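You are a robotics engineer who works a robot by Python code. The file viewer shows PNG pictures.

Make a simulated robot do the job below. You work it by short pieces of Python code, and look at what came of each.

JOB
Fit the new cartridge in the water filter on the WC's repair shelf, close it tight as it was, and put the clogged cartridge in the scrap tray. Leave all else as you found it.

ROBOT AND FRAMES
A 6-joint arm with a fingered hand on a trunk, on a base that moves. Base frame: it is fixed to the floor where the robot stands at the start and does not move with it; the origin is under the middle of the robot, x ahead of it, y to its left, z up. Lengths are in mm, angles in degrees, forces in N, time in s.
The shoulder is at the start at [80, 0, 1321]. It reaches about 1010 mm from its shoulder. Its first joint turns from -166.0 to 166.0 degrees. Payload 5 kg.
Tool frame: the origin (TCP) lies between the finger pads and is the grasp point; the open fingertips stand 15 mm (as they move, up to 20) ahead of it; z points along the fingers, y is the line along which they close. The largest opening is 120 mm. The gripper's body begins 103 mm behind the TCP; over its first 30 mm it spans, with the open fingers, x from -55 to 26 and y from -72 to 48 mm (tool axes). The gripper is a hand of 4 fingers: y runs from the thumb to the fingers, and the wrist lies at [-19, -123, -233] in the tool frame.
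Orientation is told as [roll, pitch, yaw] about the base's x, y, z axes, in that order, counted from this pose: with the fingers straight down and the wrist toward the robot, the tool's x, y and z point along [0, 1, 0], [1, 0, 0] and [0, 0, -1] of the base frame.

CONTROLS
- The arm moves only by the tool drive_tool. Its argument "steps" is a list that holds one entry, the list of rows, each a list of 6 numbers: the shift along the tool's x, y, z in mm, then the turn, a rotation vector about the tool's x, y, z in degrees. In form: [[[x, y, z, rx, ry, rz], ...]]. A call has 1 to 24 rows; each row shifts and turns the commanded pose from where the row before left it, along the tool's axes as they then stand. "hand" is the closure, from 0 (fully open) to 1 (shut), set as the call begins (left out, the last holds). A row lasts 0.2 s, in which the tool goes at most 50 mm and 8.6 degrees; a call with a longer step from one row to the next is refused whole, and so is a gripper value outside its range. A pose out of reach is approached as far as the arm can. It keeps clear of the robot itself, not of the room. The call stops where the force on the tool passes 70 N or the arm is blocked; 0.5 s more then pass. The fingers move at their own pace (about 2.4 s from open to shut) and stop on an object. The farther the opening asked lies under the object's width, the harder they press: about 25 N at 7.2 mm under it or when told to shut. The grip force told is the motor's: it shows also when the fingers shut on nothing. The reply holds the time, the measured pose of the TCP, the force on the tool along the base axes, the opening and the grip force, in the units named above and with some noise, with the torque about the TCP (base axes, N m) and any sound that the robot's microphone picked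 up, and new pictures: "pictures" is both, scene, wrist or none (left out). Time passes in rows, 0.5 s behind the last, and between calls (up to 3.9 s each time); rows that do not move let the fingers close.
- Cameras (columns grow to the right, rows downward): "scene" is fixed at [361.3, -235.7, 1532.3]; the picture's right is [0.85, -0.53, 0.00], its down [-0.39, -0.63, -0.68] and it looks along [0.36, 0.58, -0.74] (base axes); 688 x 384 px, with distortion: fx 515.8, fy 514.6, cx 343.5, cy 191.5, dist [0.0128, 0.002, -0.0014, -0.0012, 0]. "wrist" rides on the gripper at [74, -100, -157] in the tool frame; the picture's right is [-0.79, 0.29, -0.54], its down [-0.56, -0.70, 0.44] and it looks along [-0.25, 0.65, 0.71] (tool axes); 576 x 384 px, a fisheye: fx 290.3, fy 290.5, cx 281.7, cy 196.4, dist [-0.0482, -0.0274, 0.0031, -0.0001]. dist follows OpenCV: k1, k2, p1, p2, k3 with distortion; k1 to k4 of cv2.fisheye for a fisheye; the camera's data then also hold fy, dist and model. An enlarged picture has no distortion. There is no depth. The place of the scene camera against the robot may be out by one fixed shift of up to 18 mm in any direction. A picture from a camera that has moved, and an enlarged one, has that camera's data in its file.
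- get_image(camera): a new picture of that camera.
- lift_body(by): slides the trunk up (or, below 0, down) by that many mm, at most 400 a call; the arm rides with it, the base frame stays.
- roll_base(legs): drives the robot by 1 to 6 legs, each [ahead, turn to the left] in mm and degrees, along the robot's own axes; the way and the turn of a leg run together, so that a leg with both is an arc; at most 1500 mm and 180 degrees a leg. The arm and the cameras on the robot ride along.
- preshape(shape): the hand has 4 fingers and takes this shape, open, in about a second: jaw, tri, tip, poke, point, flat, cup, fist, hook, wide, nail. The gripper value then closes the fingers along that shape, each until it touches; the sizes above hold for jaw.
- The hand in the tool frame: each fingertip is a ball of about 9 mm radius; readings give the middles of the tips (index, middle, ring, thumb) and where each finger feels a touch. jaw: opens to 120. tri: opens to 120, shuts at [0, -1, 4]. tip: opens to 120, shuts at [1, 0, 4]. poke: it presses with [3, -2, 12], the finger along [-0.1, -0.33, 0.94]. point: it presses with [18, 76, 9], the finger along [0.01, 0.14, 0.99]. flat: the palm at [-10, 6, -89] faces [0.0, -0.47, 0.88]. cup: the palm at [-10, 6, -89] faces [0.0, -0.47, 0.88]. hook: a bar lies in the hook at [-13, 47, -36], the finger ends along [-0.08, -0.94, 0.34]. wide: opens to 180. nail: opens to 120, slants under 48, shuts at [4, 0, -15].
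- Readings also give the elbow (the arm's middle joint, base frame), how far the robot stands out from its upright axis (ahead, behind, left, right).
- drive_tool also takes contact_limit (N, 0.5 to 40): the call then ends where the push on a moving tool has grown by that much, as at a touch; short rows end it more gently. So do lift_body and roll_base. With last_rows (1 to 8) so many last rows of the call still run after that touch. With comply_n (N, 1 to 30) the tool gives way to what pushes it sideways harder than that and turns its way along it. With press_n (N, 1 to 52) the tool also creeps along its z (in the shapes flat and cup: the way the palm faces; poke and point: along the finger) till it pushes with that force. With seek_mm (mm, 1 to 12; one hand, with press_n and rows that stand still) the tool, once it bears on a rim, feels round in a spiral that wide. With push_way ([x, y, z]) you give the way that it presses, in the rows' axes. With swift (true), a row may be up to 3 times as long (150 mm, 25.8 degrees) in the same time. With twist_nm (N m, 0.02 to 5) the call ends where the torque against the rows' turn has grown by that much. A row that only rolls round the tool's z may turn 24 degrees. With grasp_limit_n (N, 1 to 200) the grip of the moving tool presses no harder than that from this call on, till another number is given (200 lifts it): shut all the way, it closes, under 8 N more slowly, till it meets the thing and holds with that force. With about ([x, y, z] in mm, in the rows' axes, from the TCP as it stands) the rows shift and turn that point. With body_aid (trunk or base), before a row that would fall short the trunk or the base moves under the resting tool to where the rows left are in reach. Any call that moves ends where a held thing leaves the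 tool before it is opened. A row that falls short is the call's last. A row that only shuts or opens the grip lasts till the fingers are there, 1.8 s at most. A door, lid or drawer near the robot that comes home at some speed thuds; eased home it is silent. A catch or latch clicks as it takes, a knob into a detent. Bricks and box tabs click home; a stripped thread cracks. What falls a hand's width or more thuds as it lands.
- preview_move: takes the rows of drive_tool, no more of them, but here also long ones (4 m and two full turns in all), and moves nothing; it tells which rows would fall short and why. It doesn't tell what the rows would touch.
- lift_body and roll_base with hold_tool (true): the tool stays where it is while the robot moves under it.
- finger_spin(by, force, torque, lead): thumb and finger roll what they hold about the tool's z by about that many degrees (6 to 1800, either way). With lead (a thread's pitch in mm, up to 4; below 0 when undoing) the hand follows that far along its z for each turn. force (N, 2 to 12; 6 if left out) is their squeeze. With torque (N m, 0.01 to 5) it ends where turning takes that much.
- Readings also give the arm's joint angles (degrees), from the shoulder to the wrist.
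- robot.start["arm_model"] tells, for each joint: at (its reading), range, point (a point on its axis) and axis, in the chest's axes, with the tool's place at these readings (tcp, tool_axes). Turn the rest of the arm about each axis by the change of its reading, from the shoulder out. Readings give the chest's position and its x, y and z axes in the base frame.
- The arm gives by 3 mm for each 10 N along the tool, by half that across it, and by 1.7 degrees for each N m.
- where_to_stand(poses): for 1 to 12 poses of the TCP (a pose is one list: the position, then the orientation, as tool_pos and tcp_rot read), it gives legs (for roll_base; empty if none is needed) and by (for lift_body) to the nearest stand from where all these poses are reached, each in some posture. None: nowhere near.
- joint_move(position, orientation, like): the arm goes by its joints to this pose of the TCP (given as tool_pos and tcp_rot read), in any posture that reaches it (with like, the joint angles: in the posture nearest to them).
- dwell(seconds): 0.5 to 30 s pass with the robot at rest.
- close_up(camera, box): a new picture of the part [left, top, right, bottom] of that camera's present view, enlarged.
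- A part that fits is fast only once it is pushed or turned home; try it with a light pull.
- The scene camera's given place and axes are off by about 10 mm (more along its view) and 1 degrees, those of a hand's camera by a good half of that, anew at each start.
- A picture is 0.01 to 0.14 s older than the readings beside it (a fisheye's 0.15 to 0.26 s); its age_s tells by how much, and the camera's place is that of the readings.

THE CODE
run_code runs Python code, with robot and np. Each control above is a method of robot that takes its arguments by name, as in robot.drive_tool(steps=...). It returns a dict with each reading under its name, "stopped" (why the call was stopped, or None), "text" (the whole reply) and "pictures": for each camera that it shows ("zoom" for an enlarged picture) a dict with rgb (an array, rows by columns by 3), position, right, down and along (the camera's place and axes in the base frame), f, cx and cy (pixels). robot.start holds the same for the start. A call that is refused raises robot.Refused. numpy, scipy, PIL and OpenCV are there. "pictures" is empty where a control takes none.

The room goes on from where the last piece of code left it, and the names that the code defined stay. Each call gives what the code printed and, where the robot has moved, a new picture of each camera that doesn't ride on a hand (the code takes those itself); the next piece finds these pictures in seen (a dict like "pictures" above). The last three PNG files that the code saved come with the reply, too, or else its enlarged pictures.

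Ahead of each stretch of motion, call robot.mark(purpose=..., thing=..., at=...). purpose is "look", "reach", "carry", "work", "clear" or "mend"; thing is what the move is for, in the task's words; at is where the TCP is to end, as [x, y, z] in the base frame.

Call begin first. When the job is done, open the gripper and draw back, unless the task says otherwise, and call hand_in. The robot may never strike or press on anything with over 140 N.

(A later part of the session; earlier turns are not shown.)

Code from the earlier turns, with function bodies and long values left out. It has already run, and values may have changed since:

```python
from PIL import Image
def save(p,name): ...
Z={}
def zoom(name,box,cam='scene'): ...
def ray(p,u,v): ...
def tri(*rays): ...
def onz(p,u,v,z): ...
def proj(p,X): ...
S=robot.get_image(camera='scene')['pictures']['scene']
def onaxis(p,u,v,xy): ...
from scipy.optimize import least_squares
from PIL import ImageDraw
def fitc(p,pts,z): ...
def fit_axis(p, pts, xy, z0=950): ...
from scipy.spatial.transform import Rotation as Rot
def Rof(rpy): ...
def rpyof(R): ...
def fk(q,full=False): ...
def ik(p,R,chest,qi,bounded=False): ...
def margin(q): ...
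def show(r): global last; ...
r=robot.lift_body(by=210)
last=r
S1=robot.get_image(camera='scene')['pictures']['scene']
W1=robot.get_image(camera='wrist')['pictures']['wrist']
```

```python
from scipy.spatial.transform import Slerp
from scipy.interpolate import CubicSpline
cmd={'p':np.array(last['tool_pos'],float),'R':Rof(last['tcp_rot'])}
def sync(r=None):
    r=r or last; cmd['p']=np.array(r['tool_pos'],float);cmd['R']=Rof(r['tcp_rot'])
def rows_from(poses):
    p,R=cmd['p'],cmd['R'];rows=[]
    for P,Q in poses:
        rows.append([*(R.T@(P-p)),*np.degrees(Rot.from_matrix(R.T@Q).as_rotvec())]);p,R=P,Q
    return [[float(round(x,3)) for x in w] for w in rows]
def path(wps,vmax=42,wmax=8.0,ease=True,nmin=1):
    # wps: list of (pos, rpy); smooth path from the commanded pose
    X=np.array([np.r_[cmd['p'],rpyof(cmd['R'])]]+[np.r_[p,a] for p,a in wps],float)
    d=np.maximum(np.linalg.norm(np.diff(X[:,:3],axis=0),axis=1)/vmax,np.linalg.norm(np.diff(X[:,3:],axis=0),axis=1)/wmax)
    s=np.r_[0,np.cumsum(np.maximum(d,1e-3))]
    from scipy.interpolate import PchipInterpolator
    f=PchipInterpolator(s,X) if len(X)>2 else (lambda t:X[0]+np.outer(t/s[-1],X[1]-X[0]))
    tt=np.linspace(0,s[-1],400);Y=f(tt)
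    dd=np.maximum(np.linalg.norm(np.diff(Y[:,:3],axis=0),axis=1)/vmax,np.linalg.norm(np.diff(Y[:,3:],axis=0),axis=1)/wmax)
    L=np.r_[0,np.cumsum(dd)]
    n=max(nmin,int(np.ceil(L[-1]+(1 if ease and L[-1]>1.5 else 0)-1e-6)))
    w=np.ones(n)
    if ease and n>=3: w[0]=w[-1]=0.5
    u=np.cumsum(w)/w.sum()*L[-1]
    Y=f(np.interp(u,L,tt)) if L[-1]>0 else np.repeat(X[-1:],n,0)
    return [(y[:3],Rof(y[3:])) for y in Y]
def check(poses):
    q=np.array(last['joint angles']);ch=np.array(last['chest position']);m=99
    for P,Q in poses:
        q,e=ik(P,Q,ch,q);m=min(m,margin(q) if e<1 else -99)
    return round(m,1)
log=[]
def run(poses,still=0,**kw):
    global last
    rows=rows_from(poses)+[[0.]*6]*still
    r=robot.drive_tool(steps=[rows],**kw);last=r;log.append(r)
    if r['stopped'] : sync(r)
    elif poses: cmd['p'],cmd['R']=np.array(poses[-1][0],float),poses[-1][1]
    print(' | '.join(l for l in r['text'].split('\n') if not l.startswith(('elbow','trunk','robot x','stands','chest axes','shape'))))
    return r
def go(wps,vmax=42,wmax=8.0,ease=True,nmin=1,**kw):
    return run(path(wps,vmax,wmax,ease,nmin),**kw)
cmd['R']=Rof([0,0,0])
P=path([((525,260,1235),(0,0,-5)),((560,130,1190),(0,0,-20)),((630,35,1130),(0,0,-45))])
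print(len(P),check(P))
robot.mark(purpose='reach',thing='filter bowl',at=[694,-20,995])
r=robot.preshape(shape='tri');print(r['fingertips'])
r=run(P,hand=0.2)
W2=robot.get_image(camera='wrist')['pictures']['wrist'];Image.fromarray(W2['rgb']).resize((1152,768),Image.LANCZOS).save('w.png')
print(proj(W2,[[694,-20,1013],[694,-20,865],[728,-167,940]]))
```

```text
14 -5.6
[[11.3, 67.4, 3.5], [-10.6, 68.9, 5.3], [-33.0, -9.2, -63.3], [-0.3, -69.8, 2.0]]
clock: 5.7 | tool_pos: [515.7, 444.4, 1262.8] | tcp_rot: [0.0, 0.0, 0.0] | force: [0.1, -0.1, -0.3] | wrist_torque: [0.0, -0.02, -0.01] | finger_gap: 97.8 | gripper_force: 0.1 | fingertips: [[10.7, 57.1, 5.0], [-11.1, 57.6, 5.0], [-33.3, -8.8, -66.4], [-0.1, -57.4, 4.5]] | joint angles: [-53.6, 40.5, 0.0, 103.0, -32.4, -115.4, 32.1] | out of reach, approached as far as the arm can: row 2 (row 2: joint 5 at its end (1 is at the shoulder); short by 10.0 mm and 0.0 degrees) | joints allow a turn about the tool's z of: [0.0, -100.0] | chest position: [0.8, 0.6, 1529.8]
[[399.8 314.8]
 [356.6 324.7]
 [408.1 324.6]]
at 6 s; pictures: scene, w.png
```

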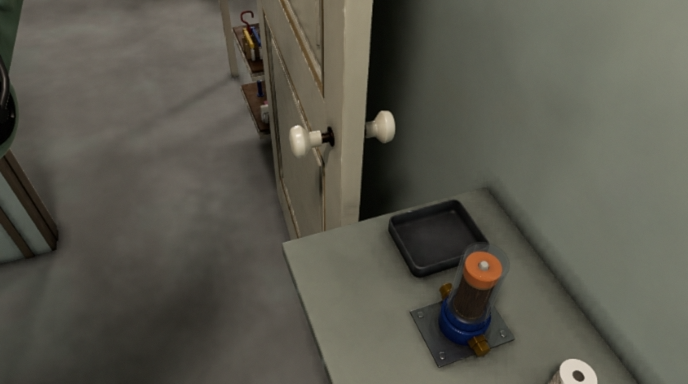

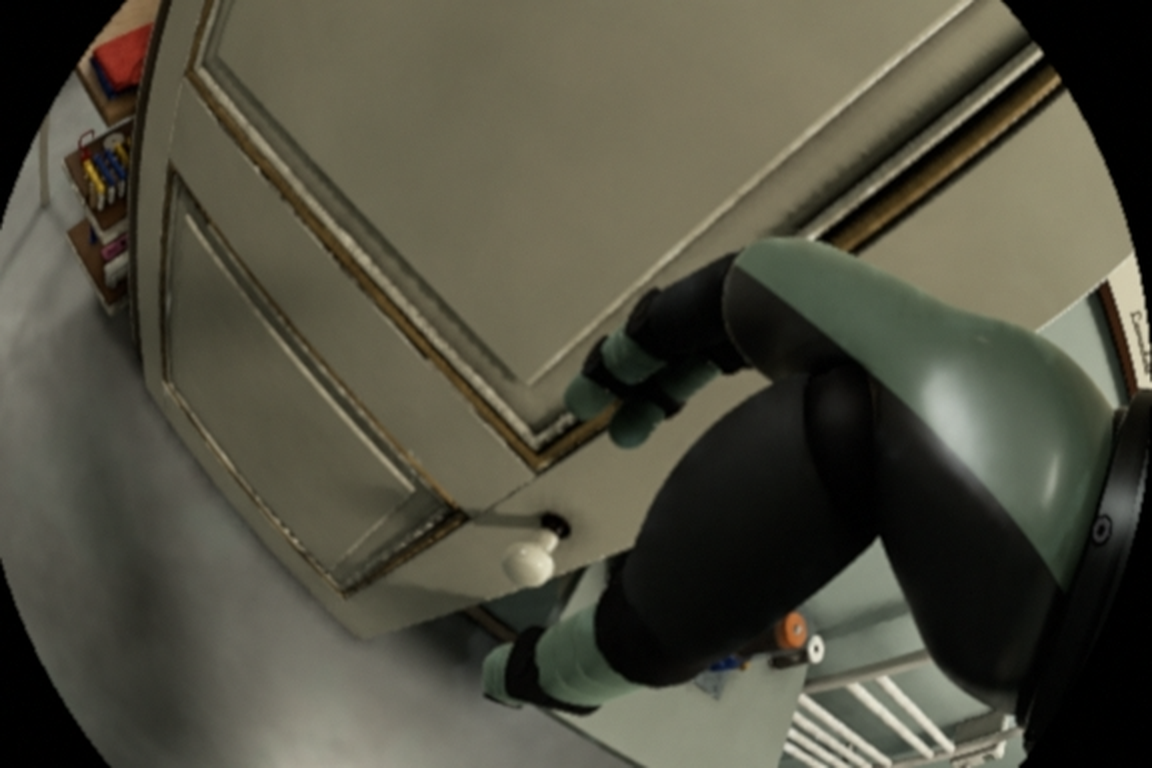

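```python
print(last['stopped'],[k for k in last.keys()])
sync()
def run(poses,still=0,force_run=False,**kw):
    global last
    if poses and not force_run:
        m=check(poses)
        assert m>0.2 or m>=margin(np.array(last['joint angles']))-0.1, ('joint margin',m)
    rows=rows_from(poses)+[[0.]*6]*still
    r=robot.drive_tool(steps=[rows],**kw);last=r;log.append(r)
    if r['stopped'] or 'out of reach' in r['text']: sync(r)
    elif poses: cmd['p'],cmd['R']=np.array(poses[-1][0],float),poses[-1][1]
    print(' | '.join(l for l in r['text'].split('\n') if not l.startswith(('elbow','trunk','robot x','stands','chest axes','shape'))))
    return r
P=path([((520,370,1185),(0,0,0)),((535,250,1135),(0,0,-5)),((570,130,1115),(0,0,-20)),((630,35,1100),(0,0,-45))])
q=np.array(last['joint angles']);ch=np.array(last['chest position'])
for a,b in P:
    q,e=ik(a,b,ch,q);print(a,rpyof(b),q)
print(robot.preview_move(steps=[rows_from(P)])['text'])
```

```text
None ['stopped', 'text', 'clock', 'tool_pos', 'tcp_rot', 'force', 'wrist_torque', 'finger_gap', 'gripper_force', 'shape', 'fingertips', 'joint angles', 'elbow', 'out of reach, approached as far as the arm can', "joints allow a turn about the tool's z of", 'trunk travel left (down, up)', 'robot x, y, heading', 'stands out', 'chest position', 'chest axes', 'pictures']
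[ 516.   432.3 1245.8] [0. 0. 0.] [ -52.9   37.9    0.   104.8  -31.8 -114.5   32.1]
[ 517.4  405.3 1214.2] [0. 0. 0.] [ -50.9   32.7    0.   108.2  -30.3 -112.3   32. ]
[ 519.7  373.6 1187.4] [0. 0. 0.] [ -48.2   27.7    0.   111.6  -28.6 -110.2   31.1]
[ 522.9  337.5 1166.7] [ 0.   0.  -0.6] [ -45.    23.3    0.   115.1  -27.  -108.5   30. ]
[ 527.4  299.5 1150.3] [ 0.   0.  -2.2] [ -41.4   19.5    0.   118.   -25.7 -107.1   29.1]
[ 533.3  260.3 1137.6] [ 0.   0.  -4.4] [ -37.3   16.3    0.   120.4  -24.6 -105.8   28.3]
[ 541.1  220.3 1128.8] [ 0.   0.  -7.4] [ -32.8   14.     0.   122.   -23.7 -104.8   27.6]
[ 551.9  180.6 1122.4] [  0.    0.  -12.1] [ -28.3   12.7    0.   122.5  -23.8 -104.2   28.1]
[ 565.4  141.6 1116.8] [  0.   0. -18.] [ -24.    12.4    0.   121.8  -24.5 -103.7   29.5]
[ 582.2  104.  1110.8] [  0.    0.  -25.2] [ -19.9   13.1    0.   119.5  -25.9 -103.2   32.3]
[ 601.3   71.9 1105.7] [  0.    0.  -33.1] [ -16.7   14.9    0.   115.8  -28.2 -103.1   36.5]
[ 620.4   46.2 1101.7] [  0.   0. -41.] [ -14.4   17.4    0.   111.2  -30.7 -103.4   41.4]
[ 630.   35. 1100.] [  0.   0. -45.] [ -13.5   18.8    0.   108.6  -31.9 -103.7   44.1]
every row is in reach
fingertips at the last pose, as now bent (base frame): [[677.0, 4.0, 1095.0], [662.0, -11.0, 1095.0], [599.0, 20.0, 1166.0], [588.0, 78.0, 1096.0]]
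at 6 s; pictures: scene
```

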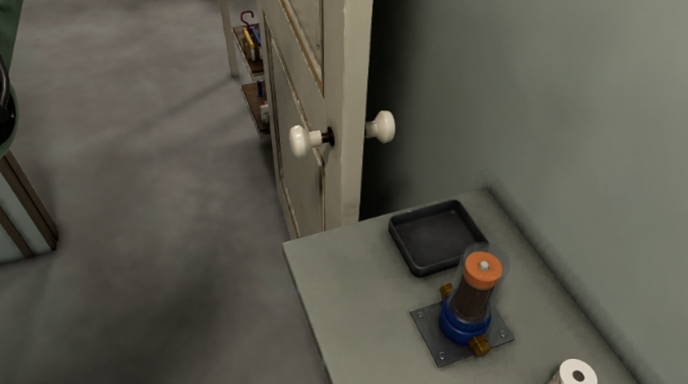

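```python
r=run(P,hand=0.25)
def wpic(name='w.png'):
    W=robot.get_image(camera='wrist')['pictures']['wrist'];W['tool']=(np.array(last['tool_pos']),Rof(last['tcp_rot']));Image.fromarray(W['rgb']).resize((1152,768),Image.LANCZOS).save(name);return W
W2=wpic()
uv=proj(W2,[[694,-20,1013],[694,-20,865],[728,-167,940]]);print(uv)
```

```text
clock: 9.4 | tool_pos: [627.5, 38.4, 1099.9] | tcp_rot: [0.2, 0.1, -45.3] | force: [0.0, -0.6, 0.0] | wrist_torque: [-0.02, 0.01, -0.01] | finger_gap: 93.1 | gripper_force: 0.0 | fingertips: [[9.9, 54.1, 5.0], [-11.0, 54.4, 4.6], [-33.0, -8.5, -65.0], [-0.2, -54.7, 3.6]] | joint angles: [-13.9, 18.7, 0.0, 108.6, -32.0, -103.8, 44.9] | joints allow a turn about the tool's z of: [20.0, -130.0] | chest position: [0.8, -0.1, 1529.8]
[[260.7 210.2]
 [213.2 250.5]
 [305.1 197.3]]
at 9 s; pictures: scene, w.png
```

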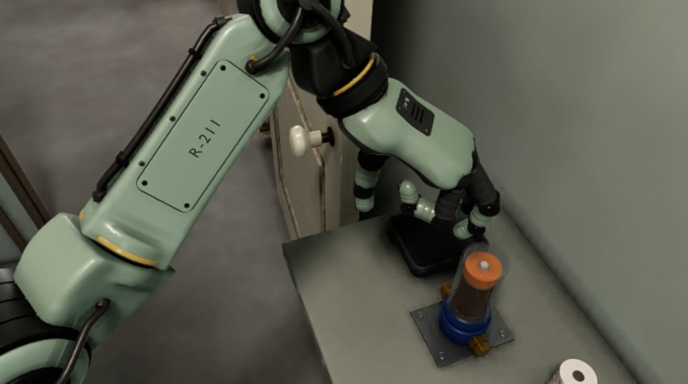

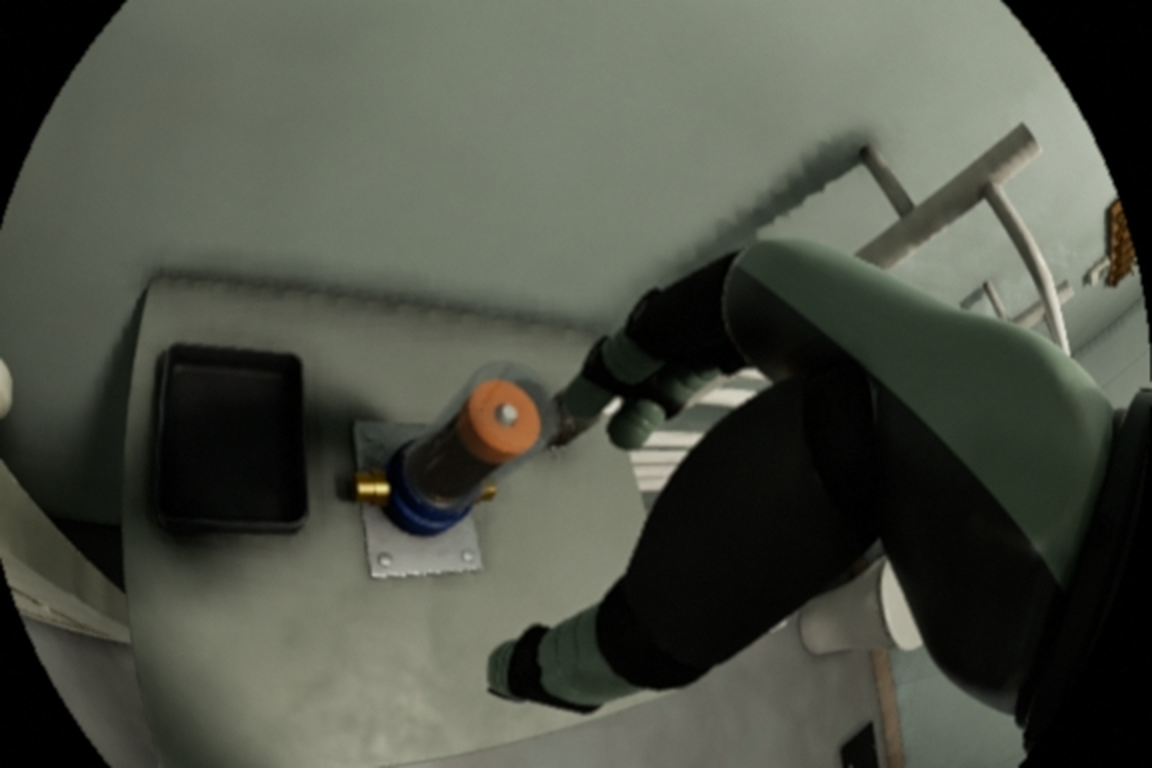

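```python
r=robot.get_image(camera='wrist');print(r['text'])
zoom('w2',[165,170,295,300],'wrist'); zoom('w2t',[60,130,190,280],'wrist'); zoom('s2',[340,150,520,260])
```

```text
taken
w2 (576, 576, 3) {'position': array([ 610.9,  160.8, 1255.5]), 'right': array([-0.4, -0.8,  0.5]), 'down': array([-0.9,  0.1, -0.4]), 'along': array([ 0.3, -0.6, -0.7]), 'f': 1144.7, 'cx': 520.7, 'cy': 112.5, 'age_s': 0.192}
w2t (576, 576, 3) {'position': array([ 610.9,  160.8, 1255.5]), 'right': array([-0.4, -0.8,  0.5]), 'down': array([-0.9,  0.1, -0.4]), 'along': array([ 0.3, -0.6, -0.7]), 'f': 763.4, 'cx': 826.6, 'cy': 253.1, 'age_s': 0.192}
s2 (382, 688, 3) {'position': array([ 361.3, -235.7, 1532.3]), 'right': array([ 0.9, -0.5,  0. ]), 'down': array([-0.4, -0.6, -0.7]), 'along': array([ 0.4,  0.6, -0.7]), 'f': 1787.2, 'cx': 44.3, 'cy': 143.9, 'age_s': 0.04}
at 9 s; pictures: w2.png, w2t.png, s2.png
```

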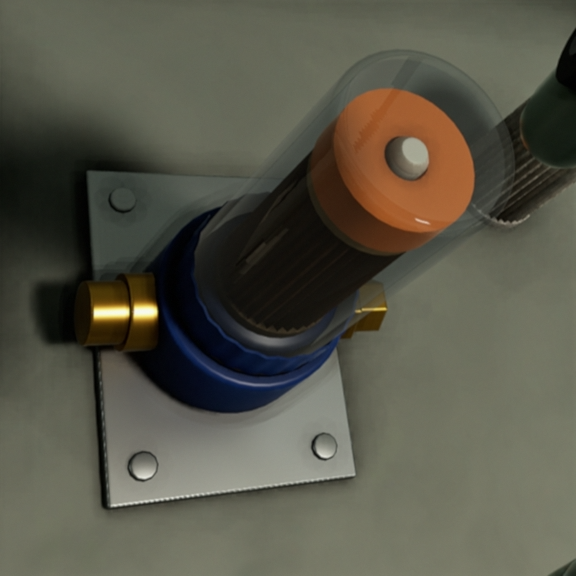

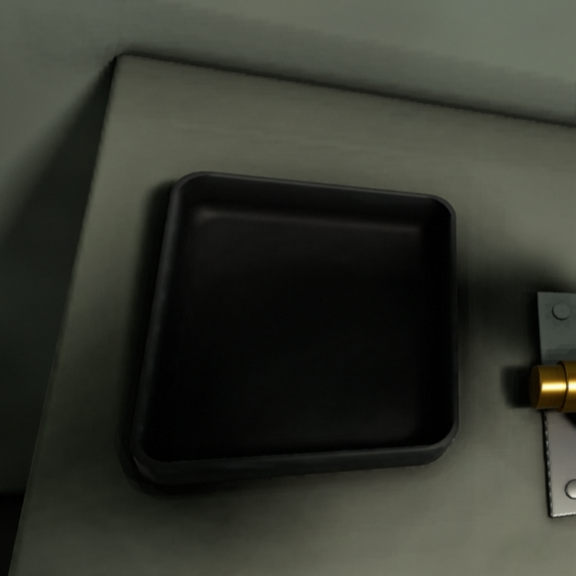

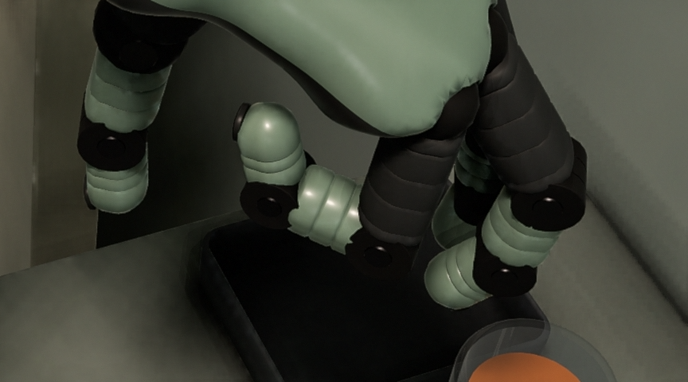

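```python
def tips_base(r=None):
    r=r or last
    return np.array(r['tool_pos'])+np.array(r['fingertips'])@Rof(r['tcp_rot']).T
def overlay(p,name,balls=(),circles=(),pts=(),sc=2):
    im=Image.fromarray(p['rgb']).resize((p['rgb'].shape[1]*sc,p['rgb'].shape[0]*sc),Image.LANCZOS);d=ImageDraw.Draw(im)
    t=np.linspace(0,2*np.pi,60)
    tf=lambda uv:[((u+.5)*sc-.5,(v+.5)*sc-.5) for u,v in uv]
    for c,rad in balls:
        v=c-p['position'];v/=np.linalg.norm(v);a=np.cross(v,[0,0,1.]);a/=np.linalg.norm(a);b=np.cross(v,a)
        d.line(tf(proj(p,c+rad*(np.outer(np.cos(t),a)+np.outer(np.sin(t),b)))),fill=(255,0,0))
    for c,rad in circles:
        d.line(tf(proj(p,np.array(c)+rad*np.stack([np.cos(t),np.sin(t),0*t],1))),fill=(0,255,255))
    for c in pts:
        u,v=tf(proj(p,c))[0];d.ellipse([u-2,v-2,u+2,v+2],fill=(255,255,0))
    im.save(name)
r2=last
zoom('w2f',[230,160,370,370],'wrist')
import os
for f in ('w2f.png',): os.remove(f)
overlay(Z['s2'],'o1.png',balls=[(t,9) for t in tips_base()])
overlay(Z['w2f'],'o2.png',balls=[(t,9) for t in tips_base()])
print(proj(Z['s2'],tips_base()),proj(Z['w2f'],tips_base()))
```

```text
w2f (576, 576, 3) {'position': array([ 610.9,  160.8, 1255.5]), 'right': array([-0.4, -0.8,  0.5]), 'down': array([-0.9,  0.1, -0.4]), 'along': array([ 0.3, -0.6, -0.7]), 'f': 664.2, 'cx': 233.7, 'cy': 86.8, 'age_s': 0.192}
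[[473.3 220.7]
 [469.3 269.9]
 [280.9 133.9]
 [134.2 180.6]] [[258.3  87.7]
 [305.1 119.4]
 [508.8 249.9]
 [176.3 422.8]]
at 9 s; pictures: o1.png, o2.png
```

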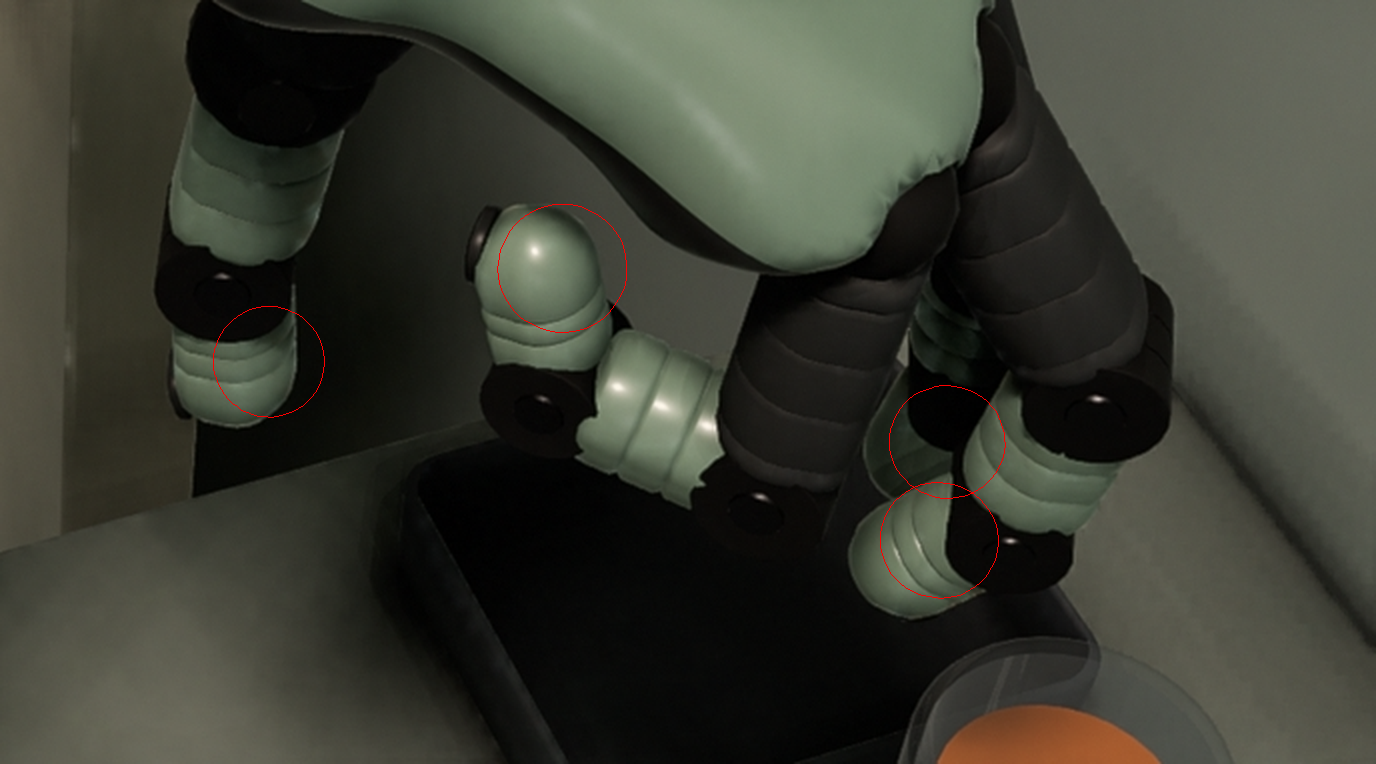

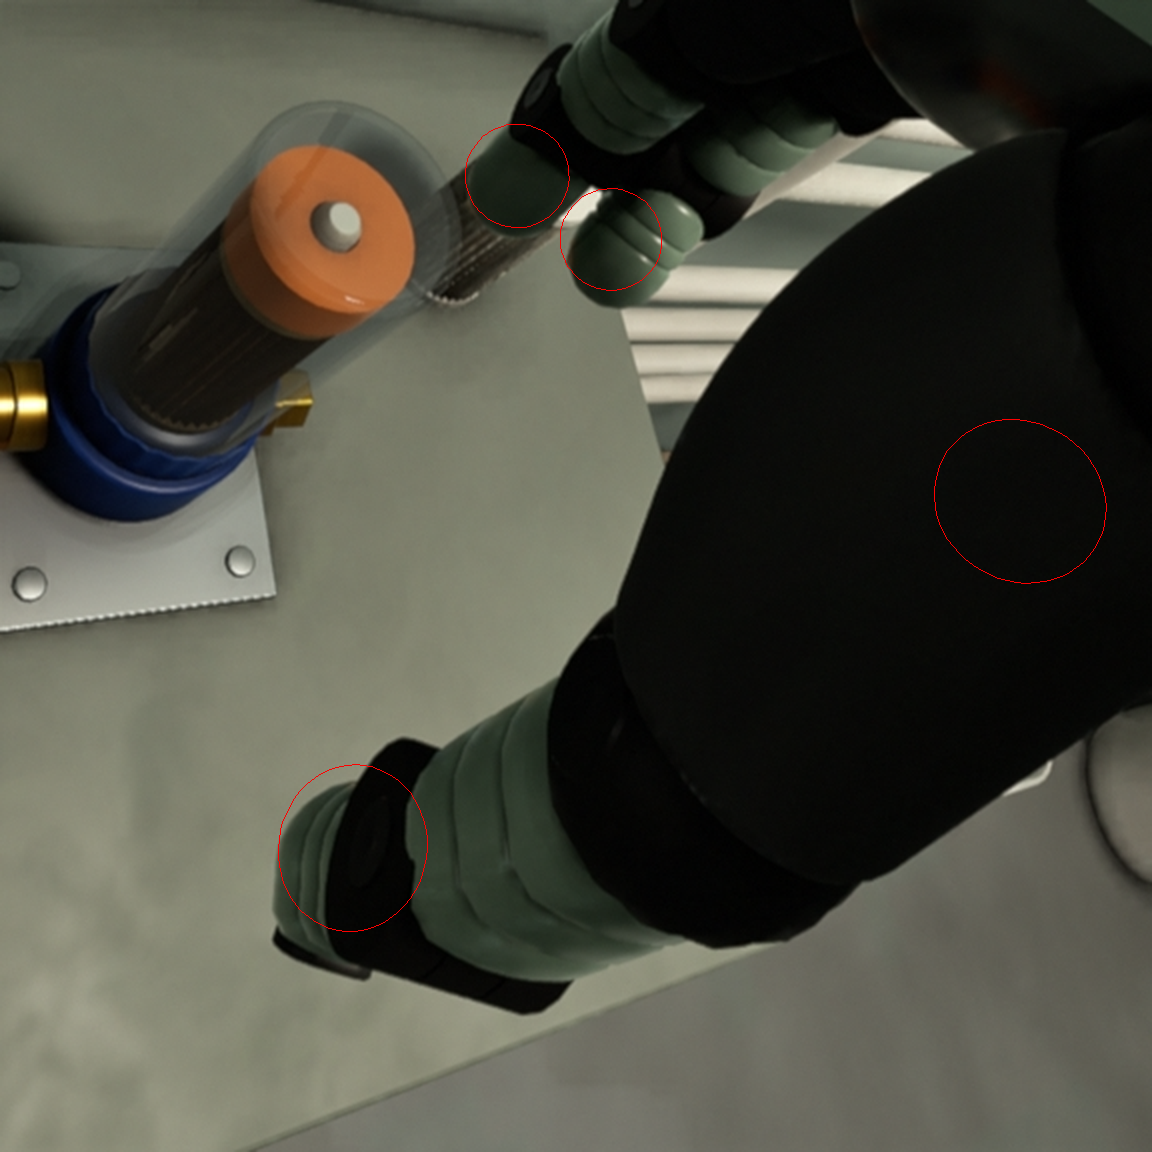

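```python
def iswrist(p): return abs(p['position'][2]-1532.3)>0.05 or abs(p['position'][0]-361.3)>0.05
def corr(p,c):
    k=c[6:12] if iswrist(p) else c[:6]
    Rc=np.stack([p['right'],p['down'],p['along']],1).astype(float)
    U,_,Vt=np.linalg.svd(Rc);Rc=U@Vt
    q=dict(p);q['position']=np.array(p['position'])+Rc@k[:3]
    R2=Rc@Rot.from_rotvec(np.radians(k[3:])).as_matrix()
    q['right'],q['down'],q['along']=R2.T;return q
Z['S']=S
OBS=[('post','c',352,134),('post','w1',340,202),('post','w2',414,154),
('or','c',350,149),('or','w1',333,203),('or','w2',406,158),
('A','a',181,208),('A','wa',109,266),('A','w1',48,271),('A','w2',109,505),
('B','a',259,359),('B','wa',182,336),('B','w1',155,364),('B','w2',355,474),
('C','a',466,283),('D','wa',114,142),('D','w2',87,171),
('sA','a',210,217),('sA','wa',122,264),('sA','w1',70,265),('sA','w2',144,465),
('sB','a',269,329),('sB','wa',174,313),('sB','w1',146,332),('sB','w2',325,446),
('sD','wa',124,159),('sD','w2',122,199),('sC','a',435,268),
('new','b',290,334),('new','w1',386,257),('shelf','S',488,188),('shelf','w2t',118,56)]
tb=tips_base(r2)
KN=[(tb[1],'w2f',310.3,127.8,.7),(tb[0],'w2f',259,93,1.),(tb[3],'w2f',176,433,1.2),(tb[1],'s2',454,279.5,1.),(tb[2],'s2',268.5,132,1.),(tb[3],'s2',117,185,1.),(tb[0],'s2',461,223.5,1.5)]
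init={'post':[694,-20,1013],'or':[694,-20,1009],'A':[644,36,865],'B':[627,-51,865],'C':[740,-75,865],'D':[758,12,865],'sA':[652,22,868],'sB':[641,-42,868],'sC':[732,-61,868],'sD':[745,3,868],'new':[728,-167,940],'shelf':[909,162,862]}
def perp(p,u,v,X):
    o,d=ray(p,u,v);e=(X-o)-np.dot(X-o,d)*d;return e,np.linalg.norm(X-o)
def BA(verbose=True):
    names=list(init);views=sorted({o[1] for o in OBS if iswrist(Z[o[1]])})
    def f(x):
        c=x[:12];P={n:x[12+3*i:15+3*i] for i,n in enumerate(names)};vo=x[12+3*len(names):].reshape(-1,3)
        C={k:corr(Z[k],c) for k in {o[1] for o in OBS}|{k[1] for k in KN}}
        for i,k in enumerate(views): C[k]['position']=C[k]['position']+vo[i]
        res=[]
        for n,k,u,v in OBS:
            e,L=perp(C[k],u,v,P[n]);res+=list(e/max(0.35,1.2*L/Z[k]['f']))
        for X,k,u,v,s in KN:
            e,L=perp(C[k],u,v,X);res+=list(e/s)
        res+=list(c[:3]/10)+list(c[3:6]/1)+list(c[6:9]/4)+list(c[9:12]/.6)+list(vo.ravel()/0.8)
        res+=list((P['post'][:2]-P['or'][:2])/.6)
        res+=[(P[n][2]-P['A'][2])/.2 for n in 'BCD']+[(P[n][2]-P['sA'][2])/.2 for n in('sB','sC','sD')]
        for a,b in(('A','C'),('B','D'),('sA','sC'),('sB','sD')): res+=list(((P[a]+P[b])[:2]/2-P['post'][:2])/.3)
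        return np.array(res)
    x0=np.r_[np.zeros(12),np.concatenate([init[n] for n in names]),np.zeros(3*len(views))]
    s=least_squares(f,x0,loss='soft_l1',f_scale=2);x=s.x
    cov=np.linalg.inv(s.jac.T@s.jac);sd=np.sqrt(np.diag(cov))
    P={n:x[12+3*i:15+3*i] for i,n in enumerate(names)}
    print('cost',s.cost,'cal',np.round(x[:12],2))
    for i,n in enumerate(names): print(n,P[n],sd[12+3*i:15+3*i])
    return x[:12],P
CAL,PTS=BA()
```

```text
cost 14.964278861958352 cal [ 3.9  5.  14.2  0.5  0.2 -1.  -0.5 -0.3  1.8  0.6 -0.1 -0.2]
post [ 703.8  -16.1 1011.7] [1.  0.9 1.2]
or [ 704.   -16.6 1006.9] [0.9 0.9 1.2]
A [654.3  38.1 864. ] [0.9 0.9 1.7]
B [637.9 -48.7 864.1] [1.  1.  1.7]
C [753.2 -70.4 864. ] [1.3 1.3 1.7]
D [770.1  16.5 864. ] [1.2 1.1 1.7]
sA [663.   24.7 866. ] [0.9 0.9 1.7]
sB [650.8 -39.5 866. ] [1.  1.  1.7]
sC [744.5 -56.9 866. ] [1.3 1.2 1.7]
sD [757.    7.6 866. ] [1.2 1.1 1.7]
new [ 738.8 -161.4  939.8] [1.6 1.5 2.2]
shelf [929.9 176.6 846. ] [5.6 2.1 6.8]
at 9 s; pictures: none, as the robot has not moved
```

```python
def C(k): return corr(Z[k] if isinstance(k,str) else k,CAL)
ax=PTS['post'][:2]
print('orange top',fit_axis(C('c'),[(254,128),(280,84),(330,72),(400,92),(447,165),(430,213),(375,230),(300,205),(266,168)],ax))
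print('orange bot',fit_axis(C('c'),[(242,185),(262,225),(300,253),(350,266),(390,260),(410,246)],ax))
print('cap bot',fit_axis(C('c'),[(244,205),(262,234),(300,262),(350,275),(390,267)],ax))
print('bowl top',fit_axis(C('c'),[(243,78),(275,36),(335,20),(400,33),(455,72),(485,125),(485,160)],ax))
print('bowl top',fit_axis(C('w2'),[(345,78),(375,54),(410,50),(460,70),(500,115),(514,165)],ax))
print('cart bot',fit_axis(C('d'),[(275,95),(285,128),(315,158),(360,170),(400,160),(420,135)],ax))
print('collar top',fit_axis(C('d'),[(243,95),(255,135),(295,172),(350,187),(400,183),(435,162)],ax))
print('collar bot',fit_axis(C('d'),[(235,115),(245,155),(290,203),(350,222),(400,213),(435,185)],ax))
print('new top',fitc(C('b'),[(181,300),(200,255),(255,232),(320,250),(375,295),(401,360),(190,345)],940))
for a,b in [((146,108),(137,455)),((410,40),(185,175)),((255,312),(450,445))]: print('tray',tri(ray(C('e'),*a),ray(C('w2t'),*b)))
print([onz(C('w2t'),*q,885) for q in [(180,170),(459,197),(459,447),(130,463)]])
print([onz(C('S'),q[0]/2,q[1]/2,861) for q in [(566,486),(664,767),(976,376),(1275,767)]])
a=np.r_[ax,0]
circ=[(a+[0,0,1007],21),(a+[0,0,992],21),(a+[0,0,1022],27),(a+[0,0,1010],27),(a+[0,0,915],27),(a+[0,0,900],30)]
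overlay(C('w2'),'o1.png',circles=circ);overlay(C('a'),'o2.png',circles=circ);overlay(C('w1'),'o3.png',circles=circ+[(PTS['new'],20.5),(PTS['new']-[0,0,79],20.5)])
```

```text
orange top (np.float64(1007.1), (array([704.3, -16.9,  21.7]), np.float64(0.7368737535402659)))
orange bot (np.float64(991.7), (array([704. , -16.5,  21.6]), np.float64(0.19013074413248177)))
cap bot (np.float64(988.8), (array([704.3, -16.9,  21.7]), np.float64(0.13495118949597895)))
bowl top (np.float64(1018.8), (array([704.2, -16.7,  27.4]), np.float64(0.34441640556186925)))
bowl top (np.float64(1019.0), (array([703.9, -16.1,  27.3]), np.float64(0.0767755955269962)))
cart bot (np.float64(912.0), (array([704.2, -16.7,  20.5]), np.float64(0.1774213915313858)))
collar top (np.float64(915.4), (array([703.2, -15.2,  29.2]), np.float64(0.7254373219968073)))
collar bot (np.float64(899.6), (array([704.1, -16.6,  29.6]), np.float64(0.21995008491032308)))
new top (array([ 738.8, -161.3,   20.6]), np.float64(0.1887807009456246))
tray (array([717. , 181.3, 889.2]), [0.0, 0.0])
tray (array([834.7, 157.9, 887.2]), [1.0, 1.0])
tray (array([694.5,  80.3, 889.5]), [0.9, 0.9])
[array([839.7, 159.1, 885. ]), array([819.8,  50.6, 885. ]), array([692.8,  76.4, 885. ]), array([715.8, 183.6, 885. ])]
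[array([553.1, 241.7, 861. ]), array([505.6,   4.9, 861. ]), array([919.6, 168. , 861. ]), array([ 847.9, -197.9,  861. ])]
at 9 s; pictures: o1.png, o2.png, o3.png
```

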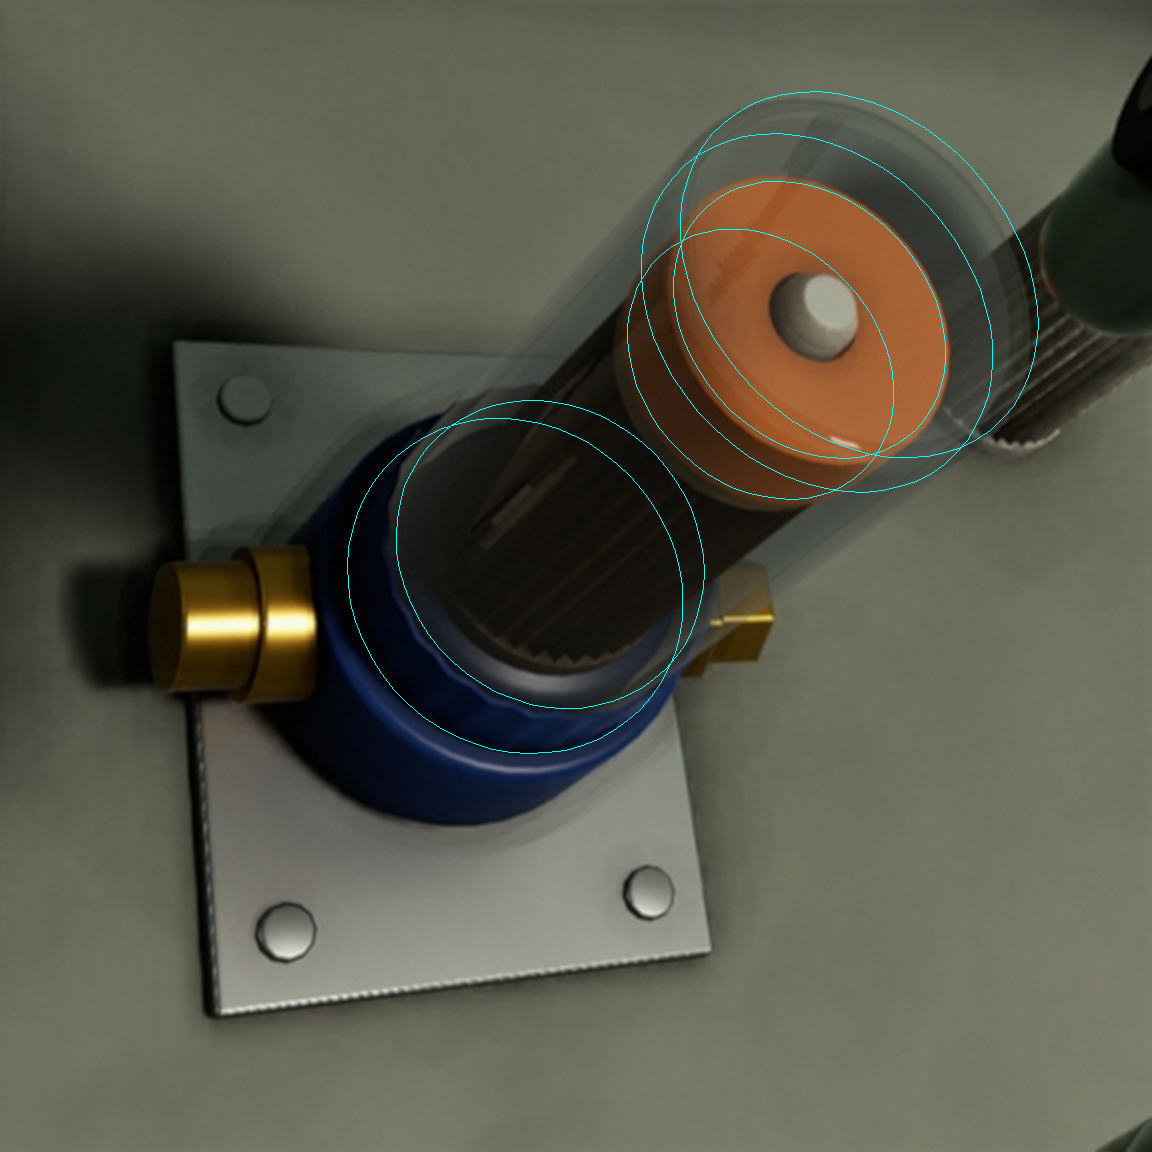

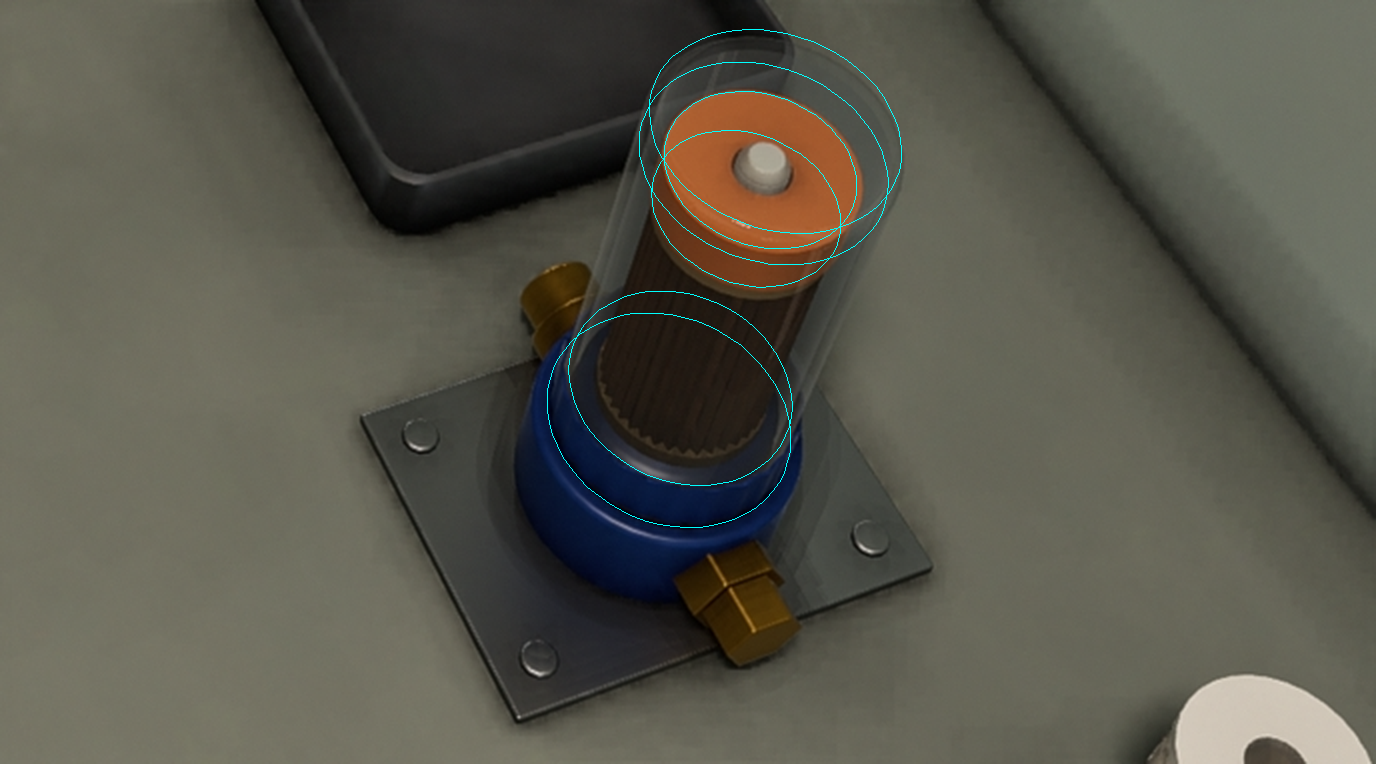

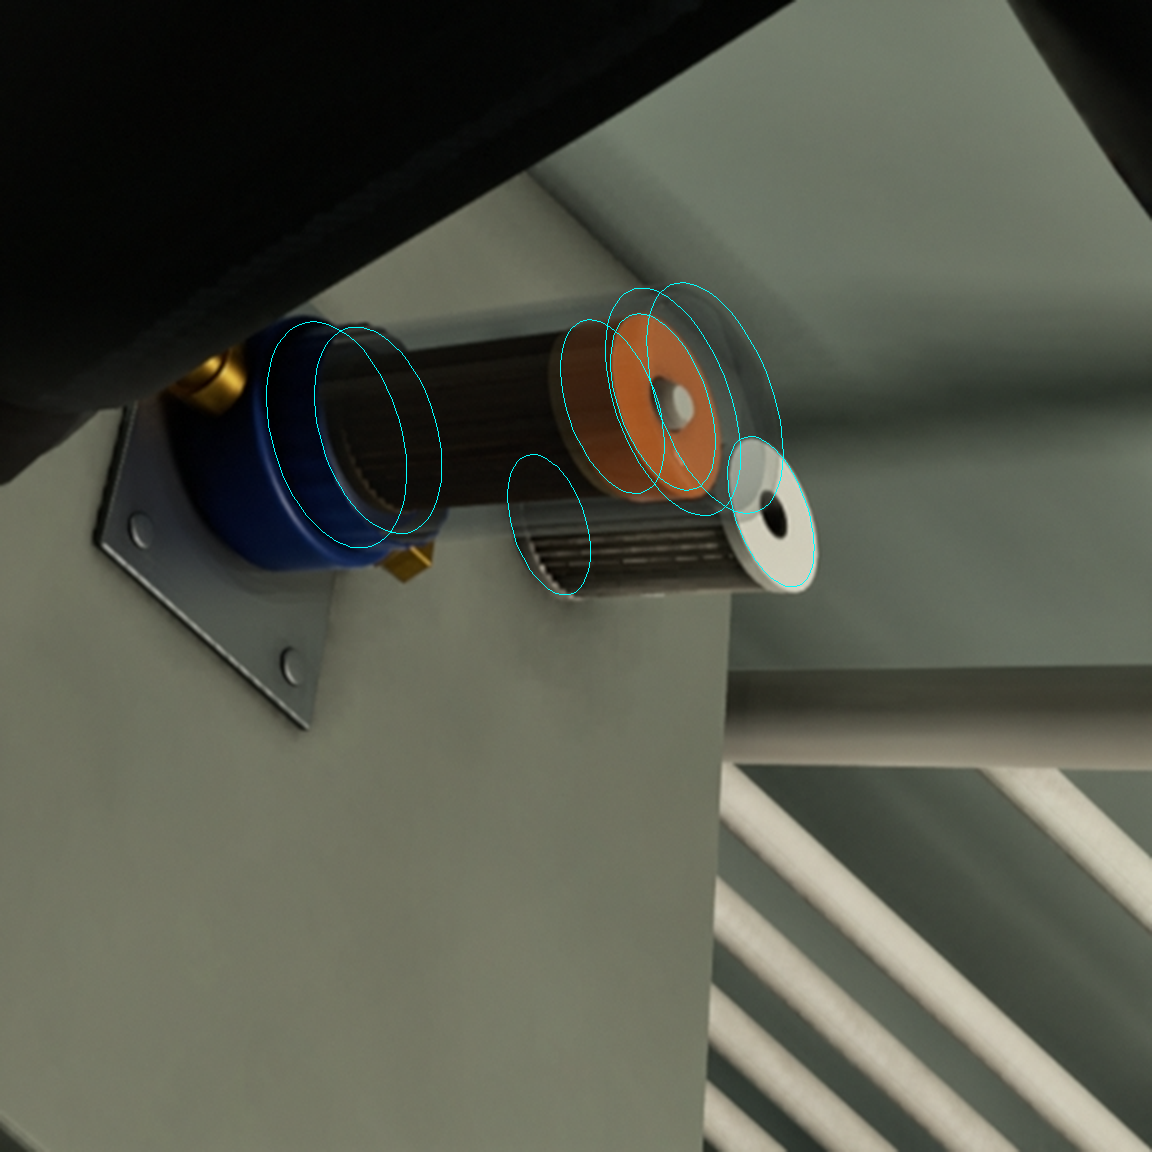

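```python
AXY=np.array([704.,-16.4])
sync()
r=go([((690,-8,1070),(0,0,-75)),((*AXY,1042),(0,0,-88))],hand=0.3,still=1)
W3=wpic()
zoom('w3',[200,170,340,330],'wrist')
a=np.r_[AXY,0];circ=[(a+[0,0,1007],21.6),(a+[0,0,1019],27.4),(a+[0,0,900],29.6)]
overlay(C('w3'),'o1.png',circles=circ,balls=[(t,9) for t in tips_base()],pts=[PTS['post']]);os.remove('w3.png')
```

```text
clock: 11.5 | tool_pos: [705.7, -18.2, 1041.3] | tcp_rot: [0.3, -0.2, -88.1] | force: [-0.3, 0.5, 1.3] | wrist_torque: [-0.03, 0.03, 0.02] | finger_gap: 82.9 | gripper_force: 0.0 | fingertips: [[10.8, 51.0, 4.7], [-10.2, 51.5, 5.5], [-33.3, -8.0, -65.8], [0.2, -51.5, 3.5]] | joint angles: [-9.7, 36.2, 0.0, 68.5, -38.5, -106.1, 87.2] | joints allow a turn about the tool's z of: [40.0, -200.0] | chest position: [1.3, -0.2, 1530.3]
w3 (576, 576, 3) {'position': array([ 776.4,   82.3, 1197.7]), 'right': array([-0.8, -0.3,  0.5]), 'down': array([-0.6,  0.7, -0.4]), 'along': array([-0.2, -0.7, -0.7]), 'f': 936.9, 'cx': 332.5, 'cy': 87.8, 'age_s': 0.176}
at 11 s; pictures: scene, w.png, o1.png
```

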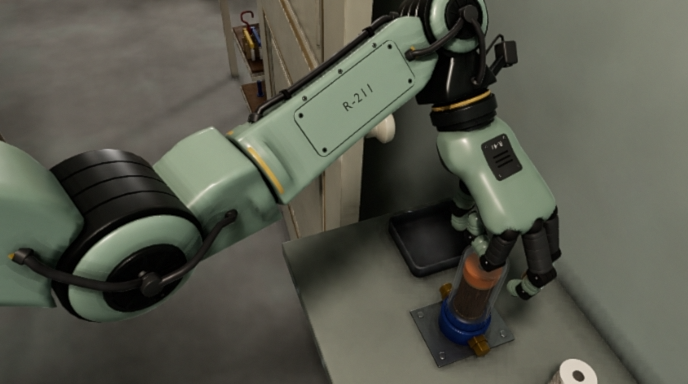

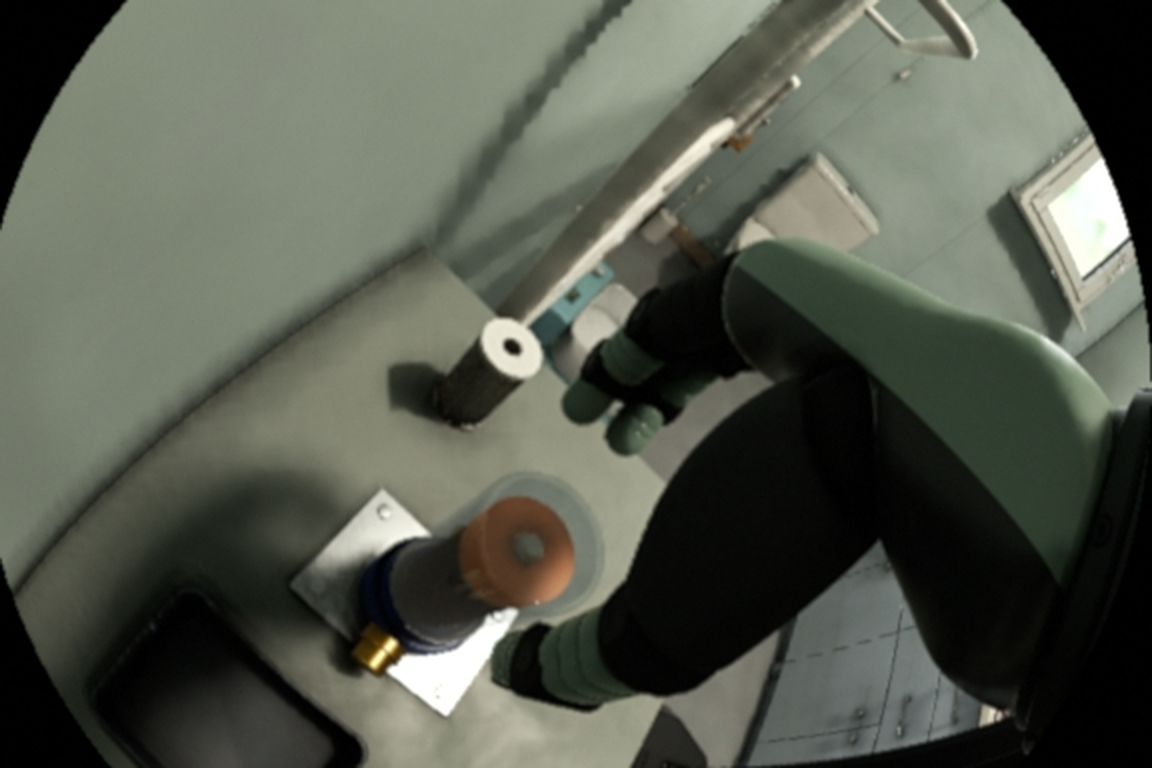

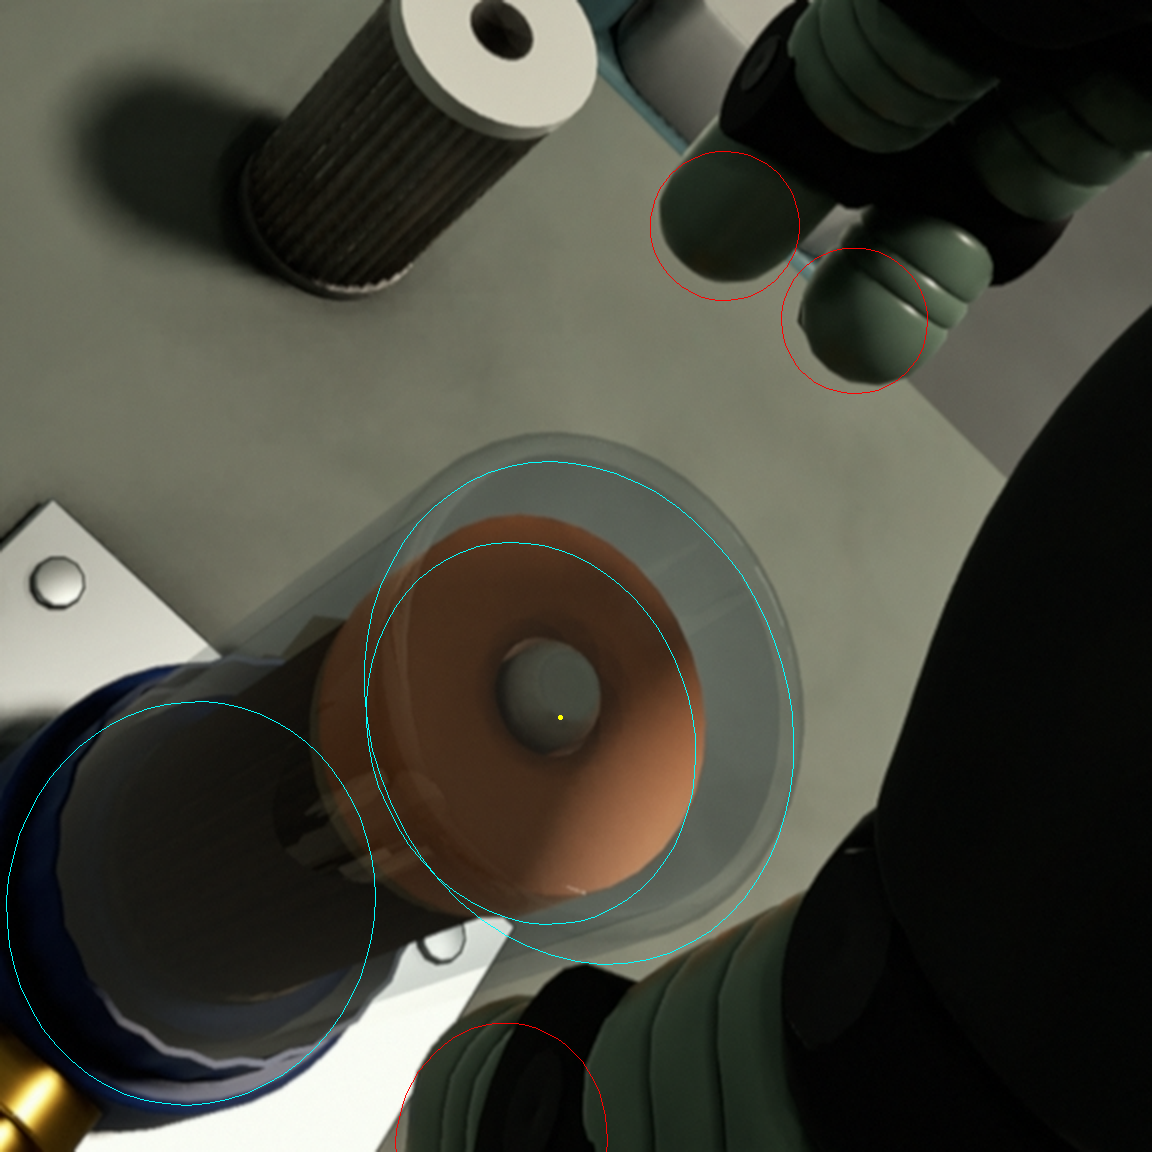

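```python
h=lambda u,v:((u+.5)/2-.5,(v+.5)/2-.5)
r3=last;tb3=tips_base(r3)
OBS+=[('post','w3',*h(561,686)),('or','w3',*h(547,697)),('sC','w3',*h(57,582)),('C','w3',*h(52,501)),('sB','w3',*h(440,938)),('new','w3',*h(501,29))]
KN+=[(tb3[0],'w3',*h(728,213),.8),(tb3[1],'w3',*h(869,315),.8)]
CAL,PTS=BA()
r=robot.close_up(camera='wrist',box=[200,170,340,330]);print(r['pictures']['zoom']['position'],Z['w3']['position'])
for k in('w3','w2','w1','c'):
    for n,kk,u,v in OBS:
        if kk==k: print(k,n,perp(C(k),u,v,PTS[n])[0])
zoom('s3',[430,200,570,310]);overlay(C('s3'),'o1.png',balls=[(t,9) for t in tips_base()],circles=circ);os.remove('s3.png')
```

```text
cost 22.037705922696603 cal [ 1.8  5.  10.3  0.4  0.4 -1.1 -0.6 -0.1  1.5  0.6 -0.1 -0.2]
post [ 704.7  -17.6 1011.4] [0.5 0.7 0.8]
or [ 704.6  -17.9 1006.9] [0.5 0.7 0.8]
A [654.9  36.9 863.3] [0.6 0.7 1.3]
B [638.4 -50.3 863.3] [0.6 0.8 1.3]
C [754.3 -72.3 863.3] [0.7 1.  1.3]
D [771.2  15.2 863.3] [0.8 0.9 1.3]
sA [663.6  23.5 865.3] [0.6 0.7 1.3]
sB [651.4 -41.1 865.3] [0.6 0.7 1.3]
sC [745.6 -58.9 865.3] [0.7 0.9 1.3]
sD [758.    6.2 865.3] [0.7 0.9 1.3]
new [ 739.7 -163.8  939.6] [0.8 1.1 1.3]
shelf [932.7 176.9 842.9] [5.2 2.  6.5]
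[ 776.4   82.3 1197.7] [ 776.4   82.3 1197.7]
w3 post [-0.6  1.5 -0.6]
w3 or [-0.   1.4 -0.7]
w3 sC [-0.2  1.6 -0.7]
w3 C [-0.1  1.4 -0.7]
w3 sB [-0.1  1.5 -0.5]
w3 new [-0.3  1.3 -1.2]
w2 post [ 1.2 -1.   1.2]
w2 or [ 0.4 -1.3  1.1]
w2 A [ 0.5 -1.3  0.4]
w2 B [ 0.2 -1.6  0.8]
w2 D [ 0.4 -1.3  0.7]
w2 sA [ 0.4 -1.3  0.5]
w2 sB [ 0.5 -1.5  0.8]
w2 sD [ 0.6 -1.4  0.8]
w1 post [1.4 0.4 0.3]
w1 or [1.3 0.5 0.2]
w1 A [ 1.5 -0.1  0.7]
w1 B [ 1.1  1.  -0.7]
w1 sA [1.4 0.4 0.2]
w1 sB [0.7 0.2 0.1]
w1 new [0.9 0.1 0.5]
c post [-0.1 -0.4 -0.2]
c or [-0.1  0.2  0. ]
s3 (382, 688, 3) {'position': array([ 361.3, -235.7, 1532.3]), 'right': array([ 0.9, -0.5,  0. ]), 'down': array([-0.4, -0.6, -0.7]), 'along': array([ 0.4,  0.6, -0.7]), 'f': 1787.2, 'cx': -198.1, 'cy': -29.7, 'age_s': 0.024}
at 11 s; pictures: o1.png
```

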